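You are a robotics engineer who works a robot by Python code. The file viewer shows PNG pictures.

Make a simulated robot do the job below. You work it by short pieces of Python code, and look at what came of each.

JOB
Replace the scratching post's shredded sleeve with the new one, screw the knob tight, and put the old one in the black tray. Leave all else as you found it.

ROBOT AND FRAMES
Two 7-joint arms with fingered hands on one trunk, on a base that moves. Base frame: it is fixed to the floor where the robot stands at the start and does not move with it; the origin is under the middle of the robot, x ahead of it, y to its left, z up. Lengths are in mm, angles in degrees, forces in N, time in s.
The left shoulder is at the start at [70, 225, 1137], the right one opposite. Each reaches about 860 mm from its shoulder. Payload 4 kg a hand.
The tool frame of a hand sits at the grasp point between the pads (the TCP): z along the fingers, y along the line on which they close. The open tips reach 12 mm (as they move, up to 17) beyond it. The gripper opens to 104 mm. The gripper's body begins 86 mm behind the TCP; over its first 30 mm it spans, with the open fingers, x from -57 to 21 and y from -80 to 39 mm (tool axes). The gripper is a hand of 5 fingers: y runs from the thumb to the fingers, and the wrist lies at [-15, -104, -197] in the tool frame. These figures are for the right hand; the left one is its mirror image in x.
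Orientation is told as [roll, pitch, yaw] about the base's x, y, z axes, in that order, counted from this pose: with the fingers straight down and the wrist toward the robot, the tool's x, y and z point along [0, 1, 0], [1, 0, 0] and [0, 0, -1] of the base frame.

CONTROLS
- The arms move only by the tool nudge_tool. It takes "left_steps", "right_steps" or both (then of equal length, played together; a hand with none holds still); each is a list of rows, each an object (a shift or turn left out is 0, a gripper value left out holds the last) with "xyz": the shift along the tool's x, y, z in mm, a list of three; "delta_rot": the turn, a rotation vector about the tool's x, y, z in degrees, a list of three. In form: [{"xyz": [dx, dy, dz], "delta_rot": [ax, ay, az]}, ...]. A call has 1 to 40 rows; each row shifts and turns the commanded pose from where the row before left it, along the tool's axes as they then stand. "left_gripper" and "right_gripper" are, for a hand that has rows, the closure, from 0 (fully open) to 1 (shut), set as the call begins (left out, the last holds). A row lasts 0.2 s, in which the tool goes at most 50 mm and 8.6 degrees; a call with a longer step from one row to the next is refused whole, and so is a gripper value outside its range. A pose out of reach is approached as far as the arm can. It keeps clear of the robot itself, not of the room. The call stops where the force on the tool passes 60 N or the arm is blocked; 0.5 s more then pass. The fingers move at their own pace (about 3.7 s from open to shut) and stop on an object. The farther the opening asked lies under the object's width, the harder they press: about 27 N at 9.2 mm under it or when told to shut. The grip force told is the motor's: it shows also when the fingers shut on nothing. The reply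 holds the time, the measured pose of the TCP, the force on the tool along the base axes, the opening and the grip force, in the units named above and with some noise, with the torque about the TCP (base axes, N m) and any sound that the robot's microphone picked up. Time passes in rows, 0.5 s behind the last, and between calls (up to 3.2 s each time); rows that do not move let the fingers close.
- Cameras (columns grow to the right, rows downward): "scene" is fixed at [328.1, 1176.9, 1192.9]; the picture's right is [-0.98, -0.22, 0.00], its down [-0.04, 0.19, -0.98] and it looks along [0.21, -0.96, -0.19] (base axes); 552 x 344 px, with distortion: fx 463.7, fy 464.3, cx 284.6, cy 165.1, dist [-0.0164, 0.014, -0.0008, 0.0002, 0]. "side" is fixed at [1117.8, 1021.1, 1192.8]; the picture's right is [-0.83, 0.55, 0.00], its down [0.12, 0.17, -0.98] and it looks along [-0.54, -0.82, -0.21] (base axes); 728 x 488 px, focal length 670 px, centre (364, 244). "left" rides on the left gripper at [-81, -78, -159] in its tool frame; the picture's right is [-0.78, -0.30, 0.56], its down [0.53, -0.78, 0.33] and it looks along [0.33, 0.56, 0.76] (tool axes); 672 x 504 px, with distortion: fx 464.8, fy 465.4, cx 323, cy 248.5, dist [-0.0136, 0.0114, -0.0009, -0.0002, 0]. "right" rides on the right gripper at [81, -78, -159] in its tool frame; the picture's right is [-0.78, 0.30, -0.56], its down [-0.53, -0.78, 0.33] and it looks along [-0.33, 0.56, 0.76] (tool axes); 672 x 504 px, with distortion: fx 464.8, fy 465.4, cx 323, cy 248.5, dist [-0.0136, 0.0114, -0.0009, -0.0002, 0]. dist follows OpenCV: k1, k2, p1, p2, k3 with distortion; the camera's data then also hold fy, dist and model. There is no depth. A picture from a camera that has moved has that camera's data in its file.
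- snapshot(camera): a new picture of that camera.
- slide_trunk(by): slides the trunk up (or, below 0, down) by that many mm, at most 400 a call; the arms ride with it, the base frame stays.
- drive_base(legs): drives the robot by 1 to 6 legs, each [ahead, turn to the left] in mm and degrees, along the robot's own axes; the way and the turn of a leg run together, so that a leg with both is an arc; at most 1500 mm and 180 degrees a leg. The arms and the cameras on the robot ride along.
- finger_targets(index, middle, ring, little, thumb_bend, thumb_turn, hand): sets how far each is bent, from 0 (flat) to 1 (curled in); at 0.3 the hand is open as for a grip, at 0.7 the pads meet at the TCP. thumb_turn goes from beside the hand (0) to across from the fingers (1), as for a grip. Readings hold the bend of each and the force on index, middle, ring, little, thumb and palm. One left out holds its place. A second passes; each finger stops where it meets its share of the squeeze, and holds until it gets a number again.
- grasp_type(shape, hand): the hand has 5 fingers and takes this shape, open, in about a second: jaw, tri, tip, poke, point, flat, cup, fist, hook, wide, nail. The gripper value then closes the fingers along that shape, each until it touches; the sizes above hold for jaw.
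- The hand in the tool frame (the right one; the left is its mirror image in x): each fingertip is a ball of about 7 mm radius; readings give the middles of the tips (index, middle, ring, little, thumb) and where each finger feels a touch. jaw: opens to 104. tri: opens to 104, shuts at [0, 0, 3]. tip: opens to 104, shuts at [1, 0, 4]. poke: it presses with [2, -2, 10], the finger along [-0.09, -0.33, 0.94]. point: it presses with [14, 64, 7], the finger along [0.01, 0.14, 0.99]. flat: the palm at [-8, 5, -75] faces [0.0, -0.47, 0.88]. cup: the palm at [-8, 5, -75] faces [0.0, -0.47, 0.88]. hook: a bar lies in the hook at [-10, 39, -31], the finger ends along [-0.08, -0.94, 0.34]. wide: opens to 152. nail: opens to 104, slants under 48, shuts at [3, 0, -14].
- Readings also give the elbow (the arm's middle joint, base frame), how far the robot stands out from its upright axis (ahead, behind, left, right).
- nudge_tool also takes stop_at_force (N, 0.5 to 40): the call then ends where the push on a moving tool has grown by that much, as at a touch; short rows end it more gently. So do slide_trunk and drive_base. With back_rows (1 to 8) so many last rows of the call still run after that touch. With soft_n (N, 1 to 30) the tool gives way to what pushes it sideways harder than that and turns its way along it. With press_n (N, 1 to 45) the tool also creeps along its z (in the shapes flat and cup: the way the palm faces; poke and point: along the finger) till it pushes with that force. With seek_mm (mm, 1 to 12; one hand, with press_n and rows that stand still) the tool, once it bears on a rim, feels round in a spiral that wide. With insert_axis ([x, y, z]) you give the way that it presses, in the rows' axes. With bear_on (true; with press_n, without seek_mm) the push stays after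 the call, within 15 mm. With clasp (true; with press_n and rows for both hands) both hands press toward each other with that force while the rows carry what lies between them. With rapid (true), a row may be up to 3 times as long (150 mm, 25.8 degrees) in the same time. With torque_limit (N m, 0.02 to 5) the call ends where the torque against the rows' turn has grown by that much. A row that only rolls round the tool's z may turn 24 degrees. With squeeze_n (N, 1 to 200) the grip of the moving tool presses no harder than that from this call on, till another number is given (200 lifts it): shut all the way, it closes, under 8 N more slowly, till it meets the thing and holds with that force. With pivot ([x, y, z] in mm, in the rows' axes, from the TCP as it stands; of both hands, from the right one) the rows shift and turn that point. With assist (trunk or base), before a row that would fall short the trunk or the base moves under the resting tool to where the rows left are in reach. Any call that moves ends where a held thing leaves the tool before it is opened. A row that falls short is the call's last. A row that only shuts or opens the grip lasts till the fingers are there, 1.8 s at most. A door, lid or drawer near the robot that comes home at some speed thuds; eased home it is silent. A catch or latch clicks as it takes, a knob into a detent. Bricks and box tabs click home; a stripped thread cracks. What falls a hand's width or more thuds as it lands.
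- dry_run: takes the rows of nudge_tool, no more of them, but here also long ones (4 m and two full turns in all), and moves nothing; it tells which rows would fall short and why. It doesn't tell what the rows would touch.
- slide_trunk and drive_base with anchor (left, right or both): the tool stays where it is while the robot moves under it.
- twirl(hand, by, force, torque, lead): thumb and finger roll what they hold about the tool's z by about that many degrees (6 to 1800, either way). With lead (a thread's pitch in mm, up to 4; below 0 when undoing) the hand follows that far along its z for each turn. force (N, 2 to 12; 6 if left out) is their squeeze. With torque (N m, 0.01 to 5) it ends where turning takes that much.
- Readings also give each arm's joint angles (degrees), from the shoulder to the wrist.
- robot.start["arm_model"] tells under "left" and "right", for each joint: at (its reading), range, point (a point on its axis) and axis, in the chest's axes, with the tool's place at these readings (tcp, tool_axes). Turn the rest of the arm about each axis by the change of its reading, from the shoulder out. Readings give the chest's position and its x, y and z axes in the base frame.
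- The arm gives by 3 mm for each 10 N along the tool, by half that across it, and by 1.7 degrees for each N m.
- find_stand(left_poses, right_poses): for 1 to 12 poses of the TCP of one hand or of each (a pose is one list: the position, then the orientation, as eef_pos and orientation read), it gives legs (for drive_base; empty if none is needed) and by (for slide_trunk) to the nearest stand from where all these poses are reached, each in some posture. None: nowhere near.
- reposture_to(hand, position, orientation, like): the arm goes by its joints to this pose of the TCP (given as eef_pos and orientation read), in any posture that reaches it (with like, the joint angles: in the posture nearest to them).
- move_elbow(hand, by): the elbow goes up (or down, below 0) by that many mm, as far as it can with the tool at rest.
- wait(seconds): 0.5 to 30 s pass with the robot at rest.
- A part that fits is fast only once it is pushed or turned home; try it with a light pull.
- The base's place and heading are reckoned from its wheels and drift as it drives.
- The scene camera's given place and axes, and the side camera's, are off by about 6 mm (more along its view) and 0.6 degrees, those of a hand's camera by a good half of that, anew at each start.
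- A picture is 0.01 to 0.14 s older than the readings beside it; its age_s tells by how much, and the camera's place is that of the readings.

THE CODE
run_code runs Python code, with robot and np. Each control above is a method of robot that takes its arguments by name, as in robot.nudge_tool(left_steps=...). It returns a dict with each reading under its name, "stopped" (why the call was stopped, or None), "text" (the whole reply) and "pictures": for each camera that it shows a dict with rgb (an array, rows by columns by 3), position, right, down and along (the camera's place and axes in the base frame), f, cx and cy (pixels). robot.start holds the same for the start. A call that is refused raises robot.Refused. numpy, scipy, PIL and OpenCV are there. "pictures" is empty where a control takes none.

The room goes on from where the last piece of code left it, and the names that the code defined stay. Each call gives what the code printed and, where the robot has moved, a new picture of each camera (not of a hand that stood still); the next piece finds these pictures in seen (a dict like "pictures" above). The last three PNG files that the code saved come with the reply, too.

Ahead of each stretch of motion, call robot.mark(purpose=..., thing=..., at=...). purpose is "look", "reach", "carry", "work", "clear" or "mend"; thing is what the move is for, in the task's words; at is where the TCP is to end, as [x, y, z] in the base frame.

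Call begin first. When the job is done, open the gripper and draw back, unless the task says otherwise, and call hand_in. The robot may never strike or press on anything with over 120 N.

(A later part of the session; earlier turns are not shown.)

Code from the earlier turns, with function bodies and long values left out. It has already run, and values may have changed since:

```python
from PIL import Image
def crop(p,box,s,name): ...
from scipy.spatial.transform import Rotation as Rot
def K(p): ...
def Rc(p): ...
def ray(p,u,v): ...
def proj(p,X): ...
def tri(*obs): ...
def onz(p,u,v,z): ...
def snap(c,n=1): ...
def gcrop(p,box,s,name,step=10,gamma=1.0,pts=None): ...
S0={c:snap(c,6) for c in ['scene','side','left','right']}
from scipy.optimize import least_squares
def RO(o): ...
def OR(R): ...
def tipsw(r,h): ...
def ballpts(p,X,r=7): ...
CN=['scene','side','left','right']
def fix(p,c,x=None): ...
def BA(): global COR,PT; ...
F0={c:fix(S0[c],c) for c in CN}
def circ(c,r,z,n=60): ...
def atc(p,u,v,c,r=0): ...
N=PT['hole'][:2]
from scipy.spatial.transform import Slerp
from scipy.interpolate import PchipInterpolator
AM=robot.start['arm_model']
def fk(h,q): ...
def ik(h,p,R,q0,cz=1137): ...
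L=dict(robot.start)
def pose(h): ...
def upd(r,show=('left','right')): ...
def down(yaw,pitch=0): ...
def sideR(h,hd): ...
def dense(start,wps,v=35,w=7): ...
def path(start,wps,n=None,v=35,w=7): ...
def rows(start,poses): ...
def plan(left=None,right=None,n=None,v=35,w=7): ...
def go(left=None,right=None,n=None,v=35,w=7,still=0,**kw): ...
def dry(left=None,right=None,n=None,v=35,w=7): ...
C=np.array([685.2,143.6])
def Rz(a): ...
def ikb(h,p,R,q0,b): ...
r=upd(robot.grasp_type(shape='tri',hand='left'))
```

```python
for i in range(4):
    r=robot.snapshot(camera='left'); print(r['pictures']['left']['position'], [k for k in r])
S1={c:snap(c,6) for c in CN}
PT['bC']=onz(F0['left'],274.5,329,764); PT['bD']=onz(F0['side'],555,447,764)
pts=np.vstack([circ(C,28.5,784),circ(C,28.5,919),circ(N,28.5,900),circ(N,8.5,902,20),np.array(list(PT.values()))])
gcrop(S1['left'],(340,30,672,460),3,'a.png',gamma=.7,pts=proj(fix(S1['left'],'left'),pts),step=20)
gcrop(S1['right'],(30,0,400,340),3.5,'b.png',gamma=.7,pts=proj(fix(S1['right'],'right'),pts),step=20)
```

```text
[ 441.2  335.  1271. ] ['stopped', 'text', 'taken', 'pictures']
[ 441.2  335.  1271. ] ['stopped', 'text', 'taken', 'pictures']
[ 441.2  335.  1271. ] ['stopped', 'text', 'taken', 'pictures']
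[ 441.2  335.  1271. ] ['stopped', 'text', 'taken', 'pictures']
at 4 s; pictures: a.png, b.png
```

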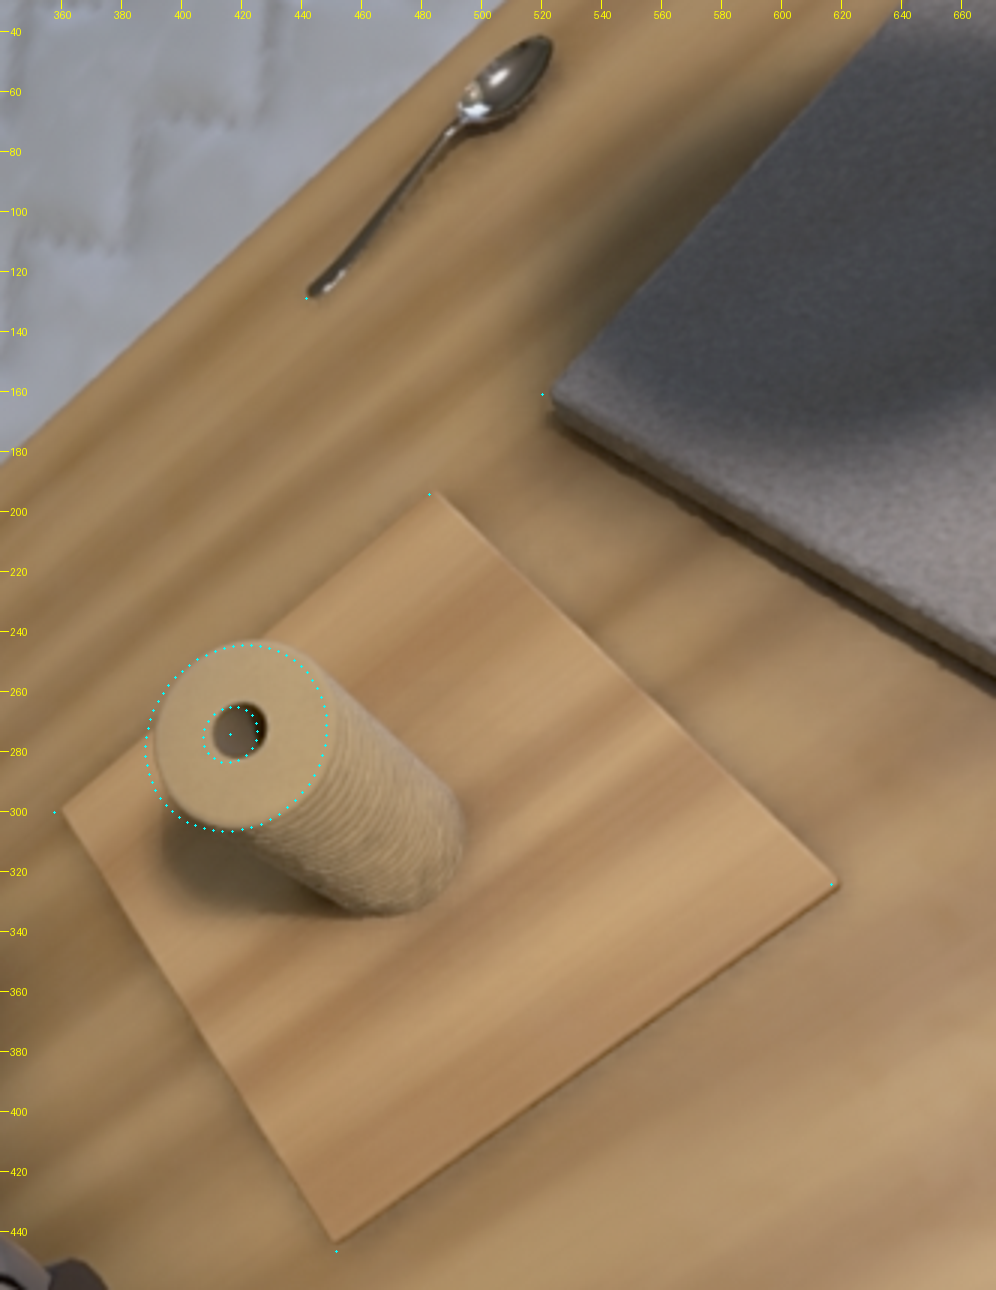

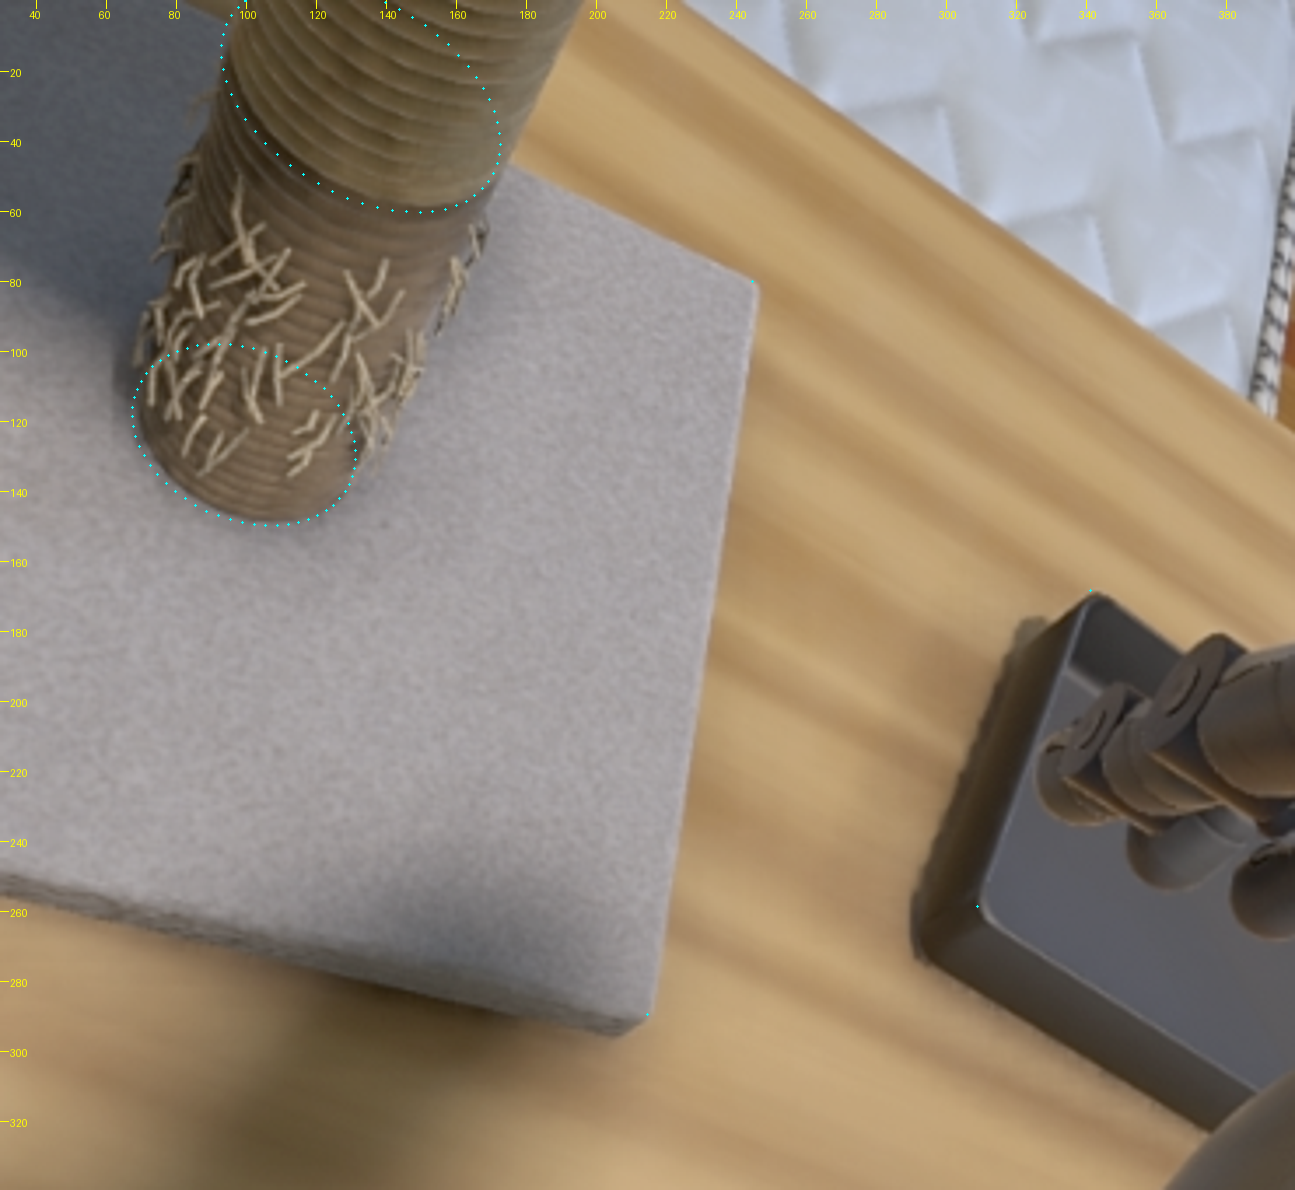

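```python
CMD={'left':(np.array([507.3,426.8,1112.6]),down(8.0)),'right':(np.array([505.6,-45.9,1050.0]),down(7.9))}
def meas(h): return np.array(L[h+'_eef_pos'],float),RO(L[h+'_orientation'])
def pose(h): return CMD[h]
def go(left=None,right=None,n=None,v=35,w=7,still=0,pre=0,**kw):
    pl=plan(left,right,n,v,w)
    for k in pl: pl[k]=[{'xyz':[0,0,0]}]*pre+pl[k]+[{'xyz':[0,0,0]}]*still
    ends={h:path(pose(h),a,3)[-1] for h,a in (('left',left),('right',right)) if a}
    r=upd(robot.nudge_tool(**pl,**kw),list(ends))
    for h in ends:
        if r['stopped'] or 'press_n' in kw or 'soft_n' in kw: CMD[h]=meas(h)
        else:
            CMD[h]=ends[h]; print('   err',h,(meas(h)[0]-CMD[h][0]).round(1),np.degrees(Rot.from_matrix(meas(h)[1]@CMD[h][1].T).as_rotvec()).round(1))
    ex=[l for l in r['text'].split('\n') if not l.split(':')[0] in robot.start]
    if ex: print('TEXT',ex)
    return r
def grip(h,g,n=1,**kw):
    r=upd(robot.nudge_tool(**{h+'_steps':[{'xyz':[0,0,0]}]*n,h+'_gripper':g},**kw),[h])
    if 'press_n' in kw or 'soft_n' in kw: CMD[h]=meas(h)
    return r
wp=[([600,300,1160],down(-35)),([685.2,142.5,1150],down(-80))]
dry(left=wp+[([*C,1106],None),([*C,1106],down(-10)),([*C,1106],down(60))],w=8)
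```

```text
32 rows: every row is in reach
left fingertips at the last pose, as now bent (base frame): [[721.0, 189.0, 1104.0], [707.0, 199.0, 1103.0], [660.0, 150.0, 1161.0], [648.0, 154.0, 1163.0], [655.0, 91.0, 1105.0]]
at 4 s; pictures: scene, side
```

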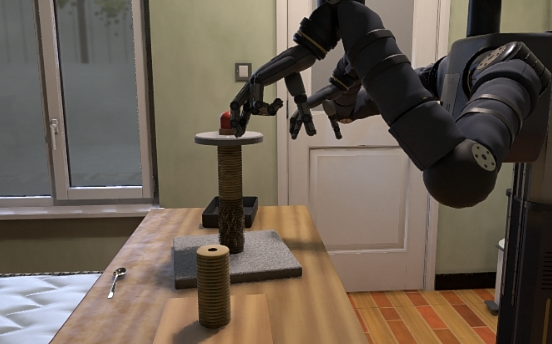

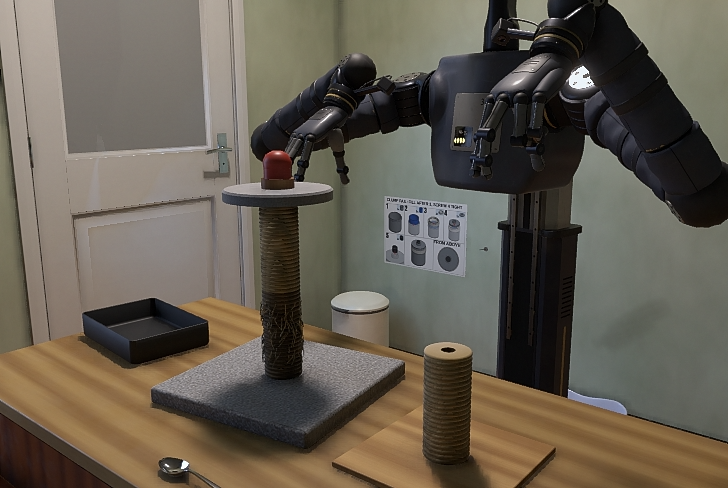

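```python
robot.mark(purpose='reach',thing='knob',at=[685,143,1106])
r=go(left=wp,left_gripper=0.38,w=8)
S2={c:snap(c,4) for c in ['left','side','scene']}
def postpts(c): return np.vstack([circ(c,80.3,1069),circ(c,24,1071,30),circ(c,24,1085.5,30)])
p=fix(S2['left'],'left')
gcrop(p,(200,150,672,504),2.5,'a.png',gamma=.8,pts=np.vstack([proj(p,postpts(C)),ballpts(p,[*C,1104.2],20.2),ballpts(p,tipsw(r,'left')[[0,1,4]])]),step=20)
p=fix(S2['side'],'side')
gcrop(p,(215,80,345,210),7,'b.png',gamma=.7,pts=ballpts(p,tipsw(r,'left')))
p=fix(S2['scene'],'scene')
gcrop(p,(185,60,275,150),10,'c.png',gamma=.7,pts=ballpts(p,tipsw(r,'left')))
```

```text
t 6.9 stopped: None chest z 1194.7
   left joints allow a turn about the tool's z of [20.0, -180.0]
left [684.9, 140.9, 1149.3] [-0.3, 0.3, -80.3] F [0.3, -0.1, 0.3] T [-0.01, 0.01, 0.02] w 63.6 g 0.1 ff [0.0, 0.0, 0.0, 0.0, 0.1, 0.1]
    q [87.7, 10.2, -44.2, 50.1, 86.7, -99.1, -48.0] tips [[-9.7, 38.4, 4.1], [9.4, 38.9, 3.7], [25.2, -7.3, -55.8], [36.4, -8.3, -61.8], [0.2, -40.1, 2.1]]
   err left [-0.3 -1.6 -0.7] [ 0.2  0.3 -0.3]
TEXT ["left joints allow a turn about the tool's z of: [20.0, -180.0]"]
at 7 s; pictures: scene, left, side, a.png, b.png, c.png
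```

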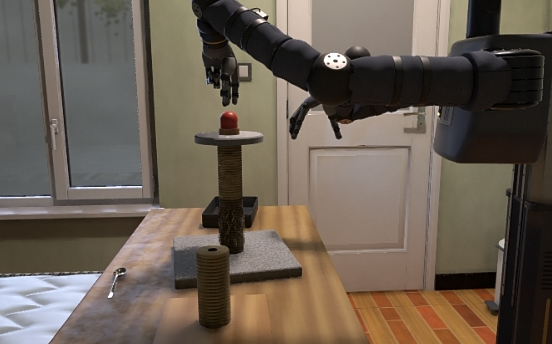

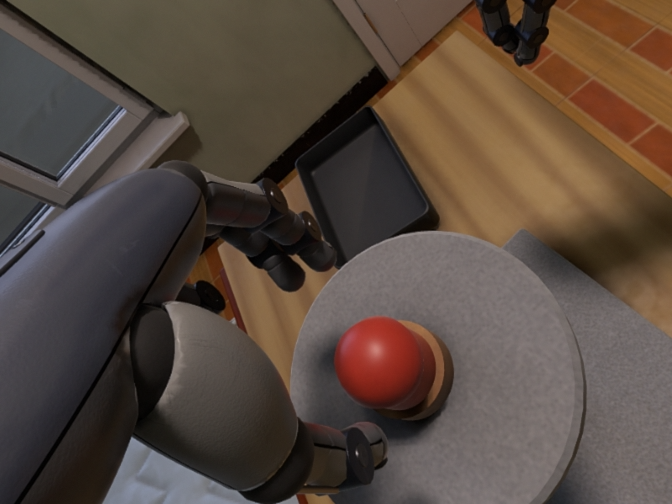

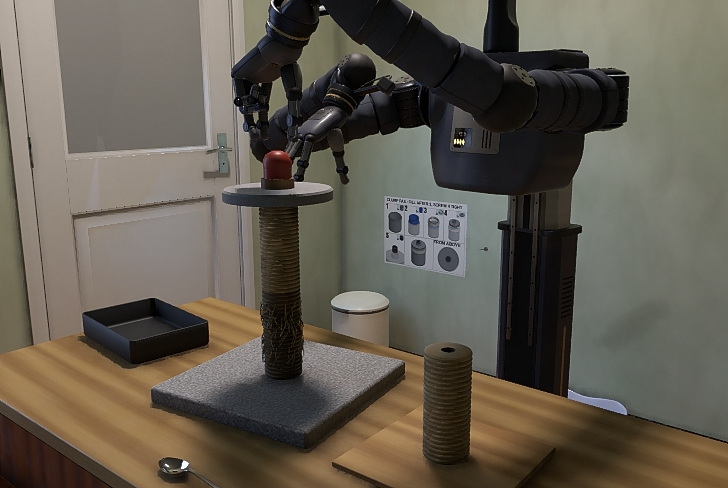

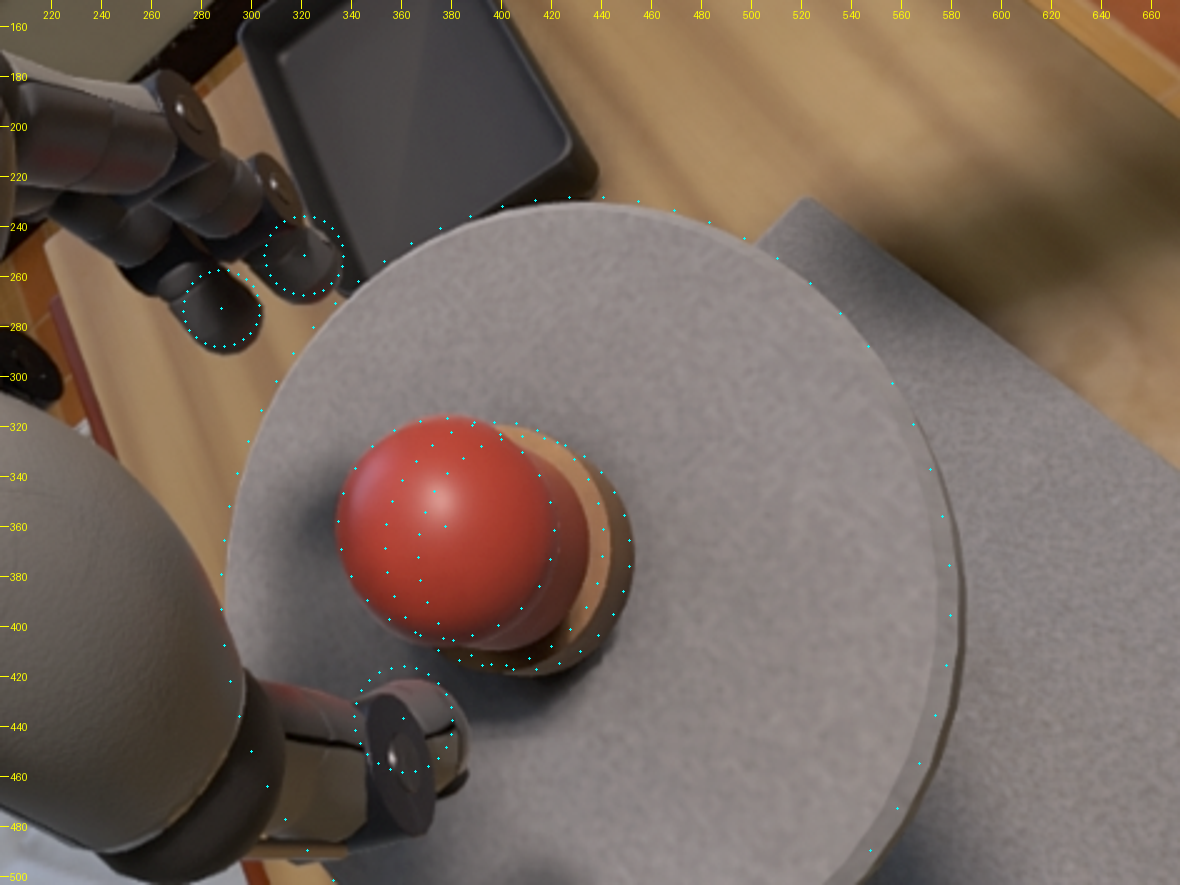

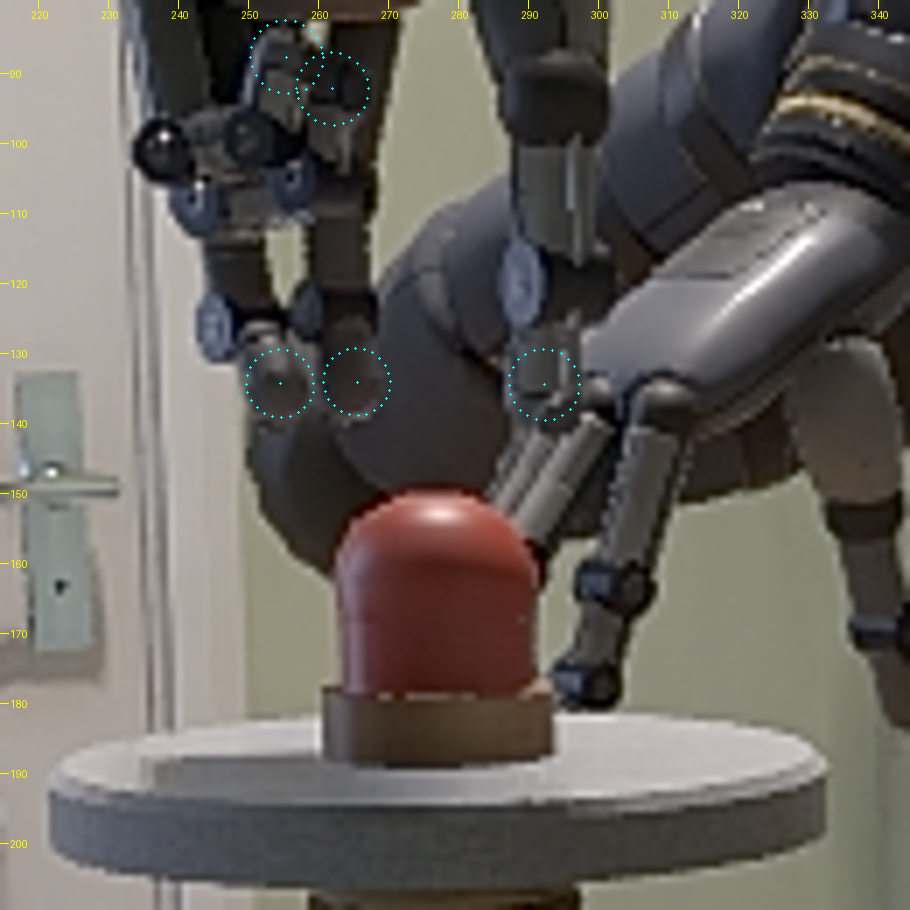

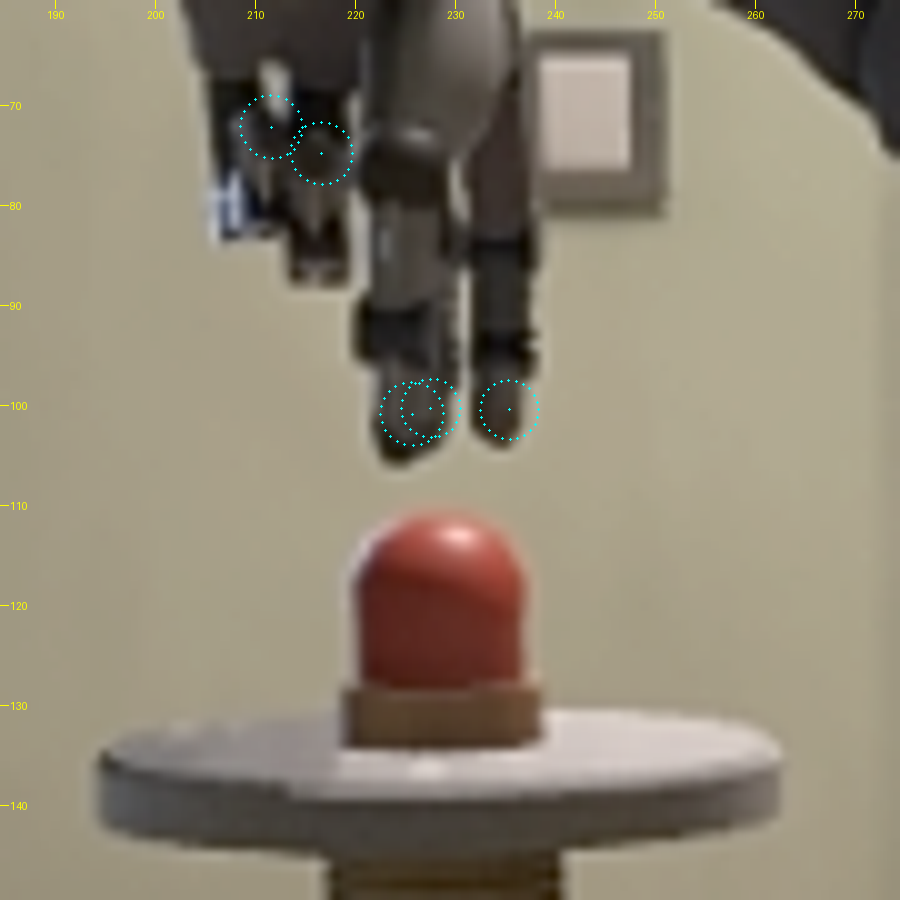

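```python
KC=np.array([684.7,144.2])
r=go(left=[([*KC,1102.5],None)],v=18)
r=grip('left',0.75,n=3)
S3={c:snap(c,3) for c in ['left','side','scene']}
p=fix(S3['side'],'side')
gcrop(p,(215,100,345,230),7,'b.png',gamma=.7,pts=ballpts(p,tipsw(r,'left')))
```

```text
t 8.3 stopped: None chest z 1196.9
   left joints allow a turn about the tool's z of [30.0, -180.0]
left [684.3, 144.6, 1101.2] [-0.2, 0.2, -80.2] F [-0.6, 0.5, 0.1] T [-0.04, 0.0, 0.0] w 63.6 g 0.1 ff [0.0, 0.0, 0.1, 0.1, 0.1, 0.1]
    q [82.6, 13.7, -48.4, 55.6, 88.9, -94.1, -48.1] tips [[-9.7, 38.4, 4.1], [9.4, 38.9, 3.7], [25.2, -7.3, -55.8], [36.4, -8.3, -61.8], [0.2, -40.1, 2.1]]
   err left [-0.4  0.4 -1.3] [ 0.2  0.2 -0.2]
TEXT ["left joints allow a turn about the tool's z of: [30.0, -180.0]"]
t 10.2 stopped: None chest z 1196.8
   left_mean force [-0.07, -1.29, 0.17]
   left_touch [[-6.0, 18.8, 2.2], [5.8, 19.7, 4.4], None, None, [0.0, -19.3, 2.2]]
   right_mean force [0.11, -0.05, -0.03]
   left joints allow a turn about the tool's z of [30.0, -180.0]
left [685.0, 142.7, 1102.1] [-0.2, 0.1, -80.2] F [-0.3, -3.2, 0.7] T [-0.05, 0.0, 0.0] w 30.8 g 12.2 ff [8.3, 8.0, 0.0, 0.1, 12.5, 0.1]
    q [82.6, 13.7, -48.4, 55.5, 88.9, -94.1, -48.1] tips [[-9.1, 23.2, 4.0], [8.6, 23.7, 3.8], [24.2, -6.7, -63.3], [35.5, -5.8, -69.1], [-0.5, -23.1, 2.8]]
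at 10 s; pictures: scene, left, side, b.png
```

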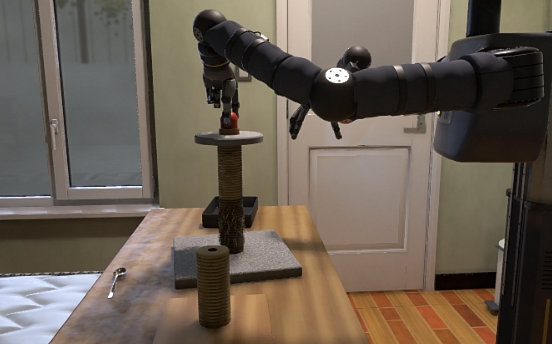

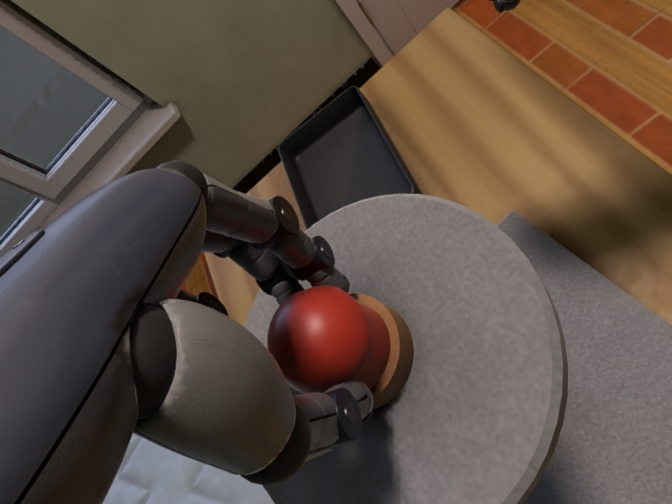

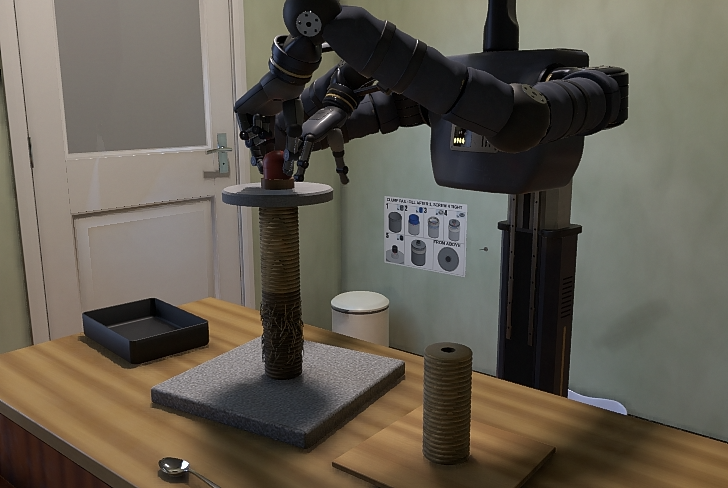

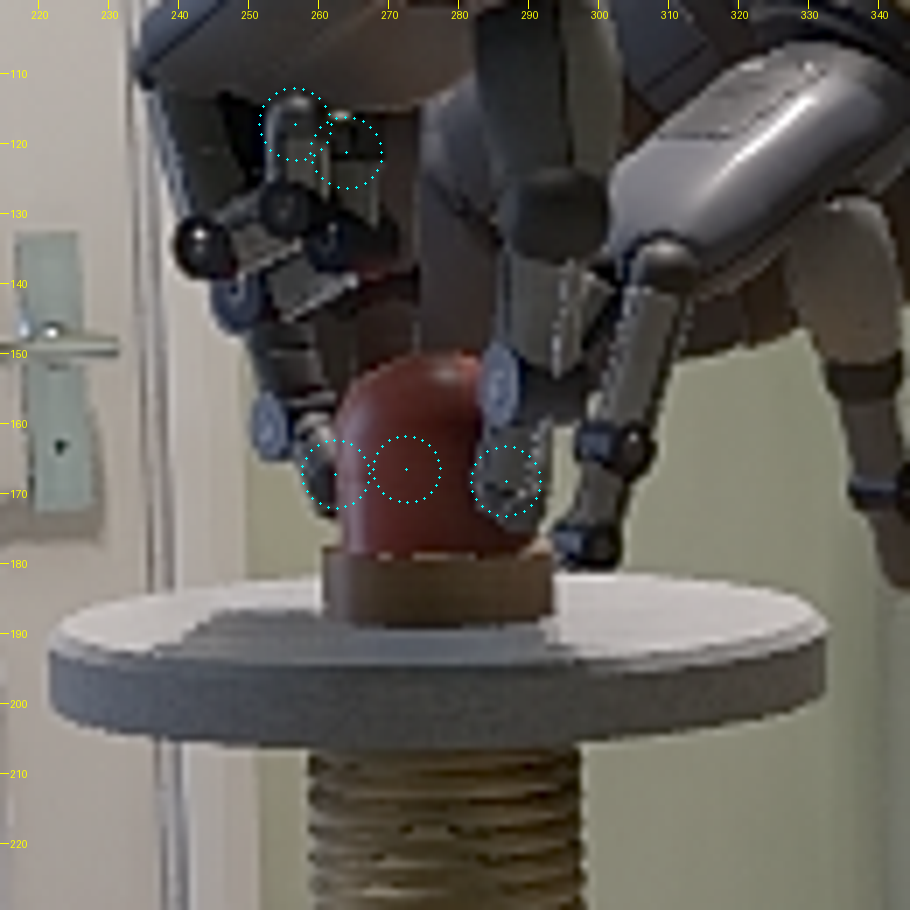

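```python
robot.mark(purpose='work',thing='knob',at=[685,144,1103])
KC=np.array([684.7,143.6])
def upd(r,show=('left','right'),tips=False):
    L.update({k:v for k,v in r.items() if k!='pictures'})
    print('t',r.get('clock'),'stopped:',r['stopped'],'chest z',L['chest position'][2])
    for k in r:
        if k not in robot.start and 'joints allow' not in k and (k.startswith(tuple(show)) or not k.startswith(('left','right'))): print('  ',k,r[k])
    for h in show:
        print(h,L[h+'_eef_pos'],L[h+'_orientation'],'F',L[h+'_contact_force'],'T',L[h+'_wrist_torque'],'w',L[h+'_width'],'g',L[h+'_gripper_force'],'ff',L[h+'_finger forces'])
        print('    q',L[h+'_joint angles'],'tips',L[h+'_fingertips'])
    return r
def go(left=None,right=None,n=None,v=35,w=7,still=0,pre=0,**kw):
    pl=plan(left,right,n,v,w)
    for k in pl: pl[k]=[{'xyz':[0,0,0]}]*pre+pl[k]+[{'xyz':[0,0,0]}]*still
    ends={h:path(pose(h),a,3)[-1] for h,a in (('left',left),('right',right)) if a}
    r=upd(robot.nudge_tool(**pl,**kw),list(ends))
    for h in ends:
        if r['stopped'] or 'press_n' in kw or 'soft_n' in kw: CMD[h]=meas(h)
        else:
            CMD[h]=ends[h]; print('   err',h,(meas(h)[0]-CMD[h][0]).round(1),np.degrees(Rot.from_matrix(meas(h)[1]@CMD[h][1].T).as_rotvec()).round(1))
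    return r
r=go(left=[([*KC,1102.5],down(-75))],n=2,pre=2,left_gripper=0.82)
last=abs(L['left_wrist_torque'][2])
for y in (-70,-65,-60):
    r=go(left=[([*KC,1102.5],down(y))],n=2)
    t=abs(L['left_wrist_torque'][2])
    if t<last+0.02: break
    last=t
```

```text
t 11.5 stopped: None chest z 1196.9
   left_touch [[-7.4, 19.3, 2.4], [7.8, 20.1, 3.3], None, None, [1.7, -18.6, 2.3]]
left [684.6, 142.8, 1101.8] [0.0, 0.0, -75.3] F [-2.0, -2.3, -0.7] T [0.01, -0.01, -0.03] w 28.2 g 27.1 ff [13.4, 13.9, 0.1, 0.0, 25.4, 0.0]
    q [81.4, 15.3, -48.2, 59.7, 87.3, -91.8, -42.2] tips [[-9.3, 22.7, 4.3], [9.4, 22.9, 4.1], [25.1, -5.3, -64.7], [36.8, -5.5, -70.4], [1.5, -22.5, 3.4]]
   err left [-0.1 -0.8 -0.7] [ 0.   0.  -0.3]
t 12.2 stopped: None chest z 1196.7
   left_touch [[-7.8, 19.4, 3.1], [7.0, 20.3, 2.8], None, None, [0.1, -19.4, 1.9]]
left [685.0, 142.9, 1101.9] [-0.1, 0.1, -70.4] F [-0.8, -3.0, 0.7] T [-0.01, 0.01, -0.03] w 27.7 g 27.2 ff [15.1, 13.1, 0.1, 0.0, 24.7, 0.0]
    q [80.7, 16.5, -48.3, 63.1, 85.4, -90.0, -36.4] tips [[-9.3, 22.7, 4.3], [9.4, 22.9, 4.1], [24.3, -4.0, -65.3], [36.8, -5.5, -70.4], [-0.7, -22.8, 2.9]]
   err left [ 0.3 -0.7 -0.6] [ 0.1  0.1 -0.4]
at 12 s; pictures: scene, left, side
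```

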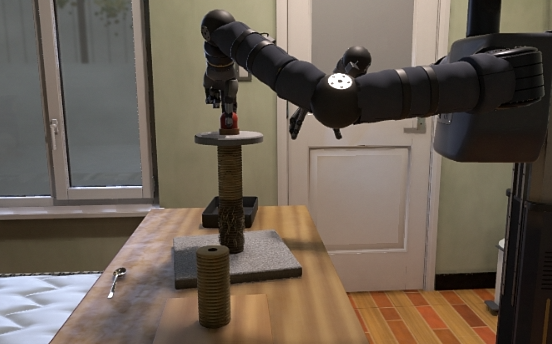

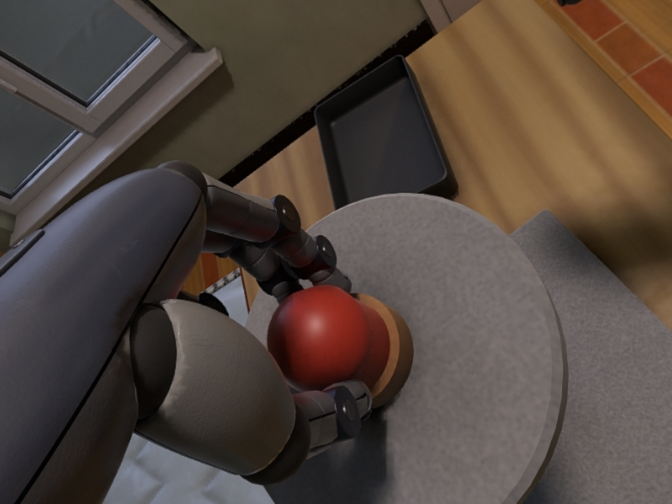

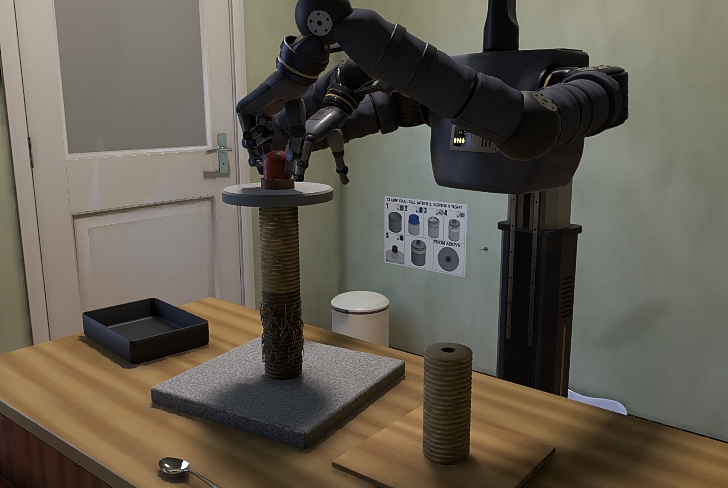

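```python
KC=np.array([684.5,143.2])
r=go(left=[([*KC,1103.7],down(0)),([*KC,1105],down(70))],w=8.3,still=2,torque_limit=0.5)
S4={c:snap(c,3) for c in ['left','side','scene']}
p=fix(S4['side'],'side')
gcrop(p,(215,100,345,230),7,'b.png',gamma=.7)
```

```text
t 16.4 stopped: None chest z 1197.1
   left_mean force [0.23, -1.85, -2.75]
   left_touch [[-8.6, 18.5, 3.0], [6.5, 19.3, 3.5], None, None, [-0.6, -20.0, 2.4]]
left [684.8, 141.5, 1103.3] [0.2, 0.2, 69.8] F [-0.6, -1.6, -2.2] T [-0.06, 0.0, 0.0] w 26.8 g 24.8 ff [13.9, 12.9, 0.0, 0.0, 24.2, 0.0]
    q [101.1, 2.8, -88.7, 61.7, 64.9, -114.0, 111.9] tips [[-9.0, 22.2, 3.6], [8.0, 21.9, 4.0], [24.3, -4.0, -65.3], [36.8, -5.5, -70.4], [-0.9, -23.6, 3.4]]
   err left [ 0.3 -1.7 -1.7] [-0.1  0.3 -0.2]
at 16 s; pictures: scene, left, side, b.png
```

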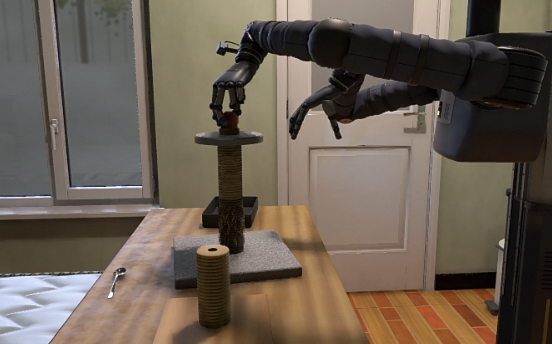

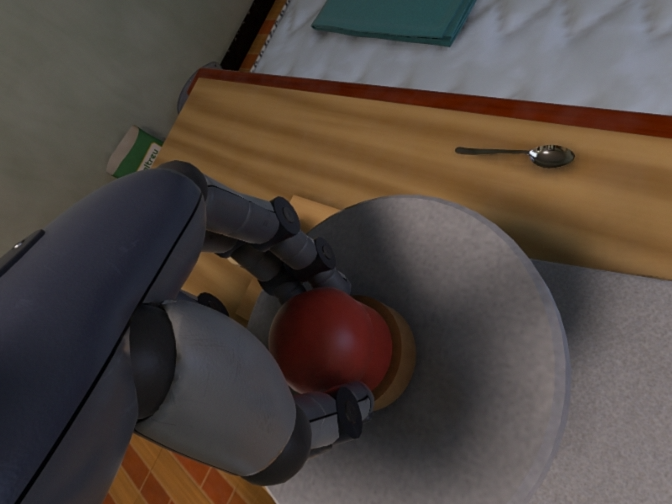

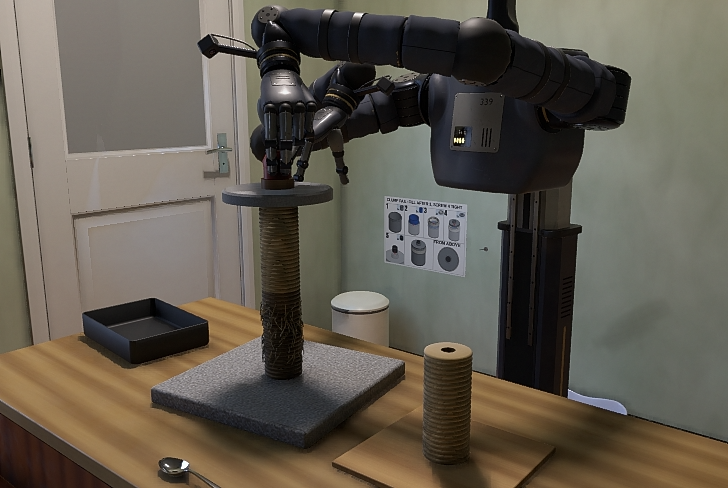

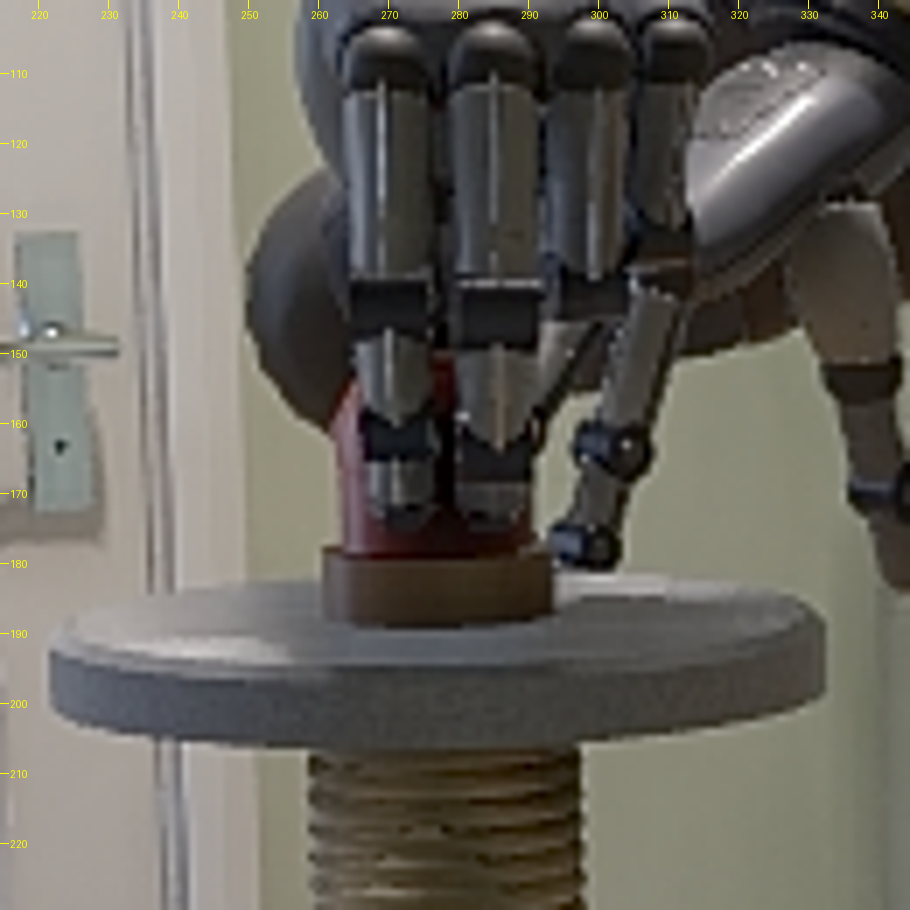

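```python
KC=np.array([684.5,142.8])
def unstroke(z0,dz=2.8):
    go(left=[([*KC,z0+.5],down(-5)),([*KC,z0],down(-80))],w=8.4,pre=1,left_gripper=0.52)
    r=go(left=[([*KC,z0+dz/2],down(-5)),([*KC,z0+dz],down(70))],w=8.4,pre=2,still=3,left_gripper=0.79)
    return r
r=unstroke(1103.5)
S4={c:snap(c,3) for c in ['left','side','scene']}
gcrop(S4['side'],(235,130,325,210),10,'b.png',gamma=.7)
```

```text
t 21.8 stopped: None chest z 1199.7
left [684.6, 143.1, 1103.8] [0.1, -0.3, -80.0] F [-0.1, 0.0, 0.2] T [-0.01, 0.01, 0.02] w 49.7 g 0.1 ff [0.0, 0.1, 0.0, 0.0, 0.0, 0.1]
    q [91.8, 19.4, -71.7, 56.6, 109.4, -82.5, -49.5] tips [[-8.7, 31.9, 3.8], [7.6, 31.6, 3.6], [25.5, -7.4, -55.4], [36.6, -7.8, -61.9], [0.2, -33.1, 3.3]]
   err left [0.1 0.3 0.3] [-0.3 -0.2  0. ]
t 27.6 stopped: None chest z 1197.4
   left_mean force [5.23, -1.77, -2.45]
   left_touch [[-7.2, 17.5, 4.1], [6.2, 18.6, 3.6], None, None, [0.6, -20.9, 3.3]]
left [685.9, 142.0, 1104.3] [-0.2, 0.0, 70.2] F [5.2, -1.2, -2.7] T [0.01, -0.05, 0.03] w 27.6 g 17.8 ff [10.0, 9.5, 0.0, 0.0, 17.7, 0.0]
    q [107.8, 2.3, -100.3, 61.8, 76.8, -107.7, 114.9] tips [[-9.0, 21.8, 3.9], [7.6, 23.7, 4.7], [25.3, -4.1, -65.1], [37.1, -6.0, -70.1], [-0.7, -24.4, 3.6]]
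   err left [ 1.4 -0.8 -2. ] [-0.1 -0.2  0.2]
at 28 s; pictures: scene, side, b.png
```

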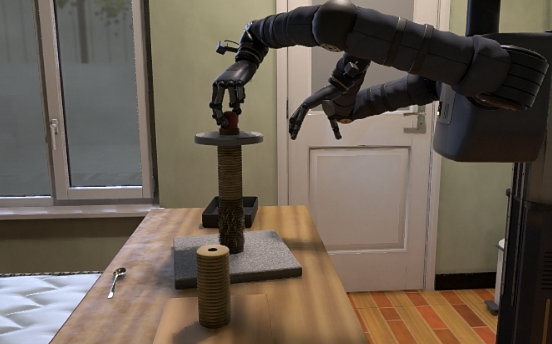

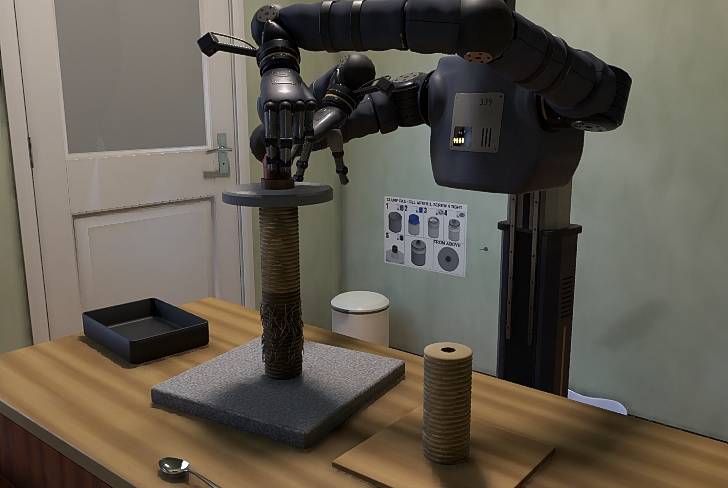

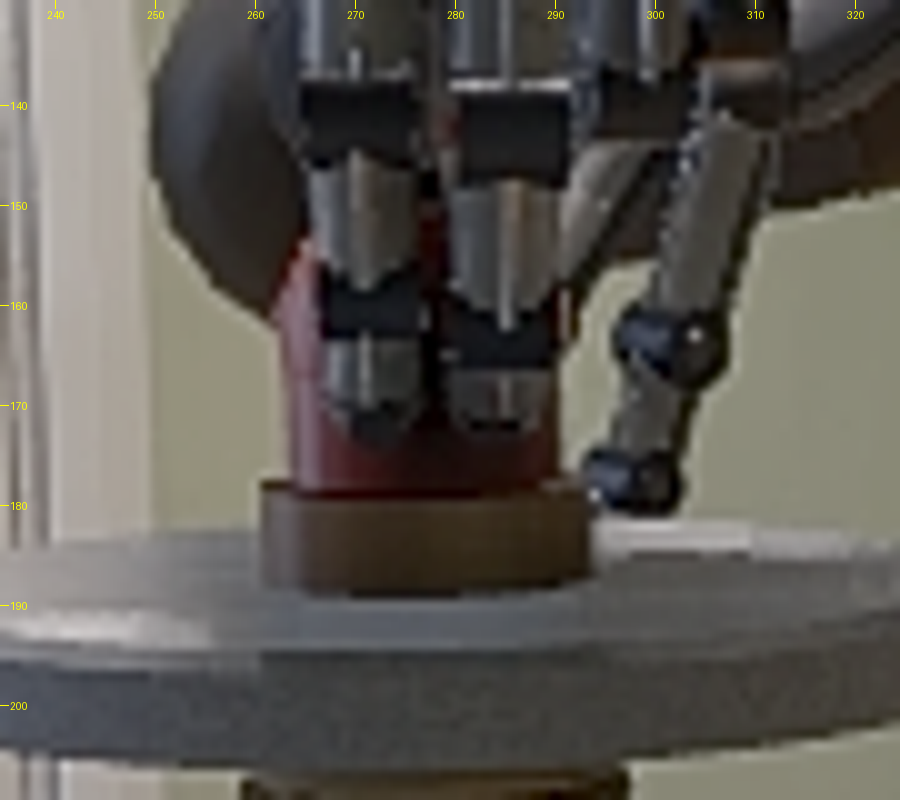

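```python
KC=np.array([684.9,142.6])
z0=1104.0
go(left=[([*KC,z0+.5],down(-5)),([*KC,z0],down(-80))],w=8.4,pre=1,left_gripper=0.52)
S5={c:snap(c,5) for c in ['left','side','scene']}
def cmp(ps,box,s,name,gamma=.7):
    ims=[]
    for p in ps:
        gcrop(p,box,s,'/tmp/t.png',gamma=gamma); ims.append(np.array(Image.open('/tmp/t.png')))
    Image.fromarray(np.hstack(ims)).save(name)
cmp([S0['side'],S5['side']],(245,135,310,200),10,'a.png')
cmp([S0['scene'],S5['scene']],(205,100,250,145),14,'b.png')
cmp([S0['side'],S5['side']],(140,280,420,460),2.5,'c.png')
```

```text
t 33.4 stopped: None chest z 1197.6
left [685.6, 143.1, 1106.2] [0.1, -0.4, -80.3] F [-0.2, -0.4, 0.0] T [0.0, -0.02, -0.01] w 50.1 g 0.2 ff [0.1, 0.0, 0.1, 0.0, 0.0, 0.1]
    q [93.8, 19.7, -75.4, 56.0, 113.0, -81.2, -50.7] tips [[-7.8, 32.3, 4.1], [8.8, 31.6, 3.9], [24.0, -6.9, -56.8], [36.6, -9.7, -61.8], [0.1, -33.0, 2.6]]
   err left [0.7 0.5 2.2] [-0.4 -0.2 -0.3]
at 33 s; pictures: scene, left, side, b.png, t.png, c.png
```

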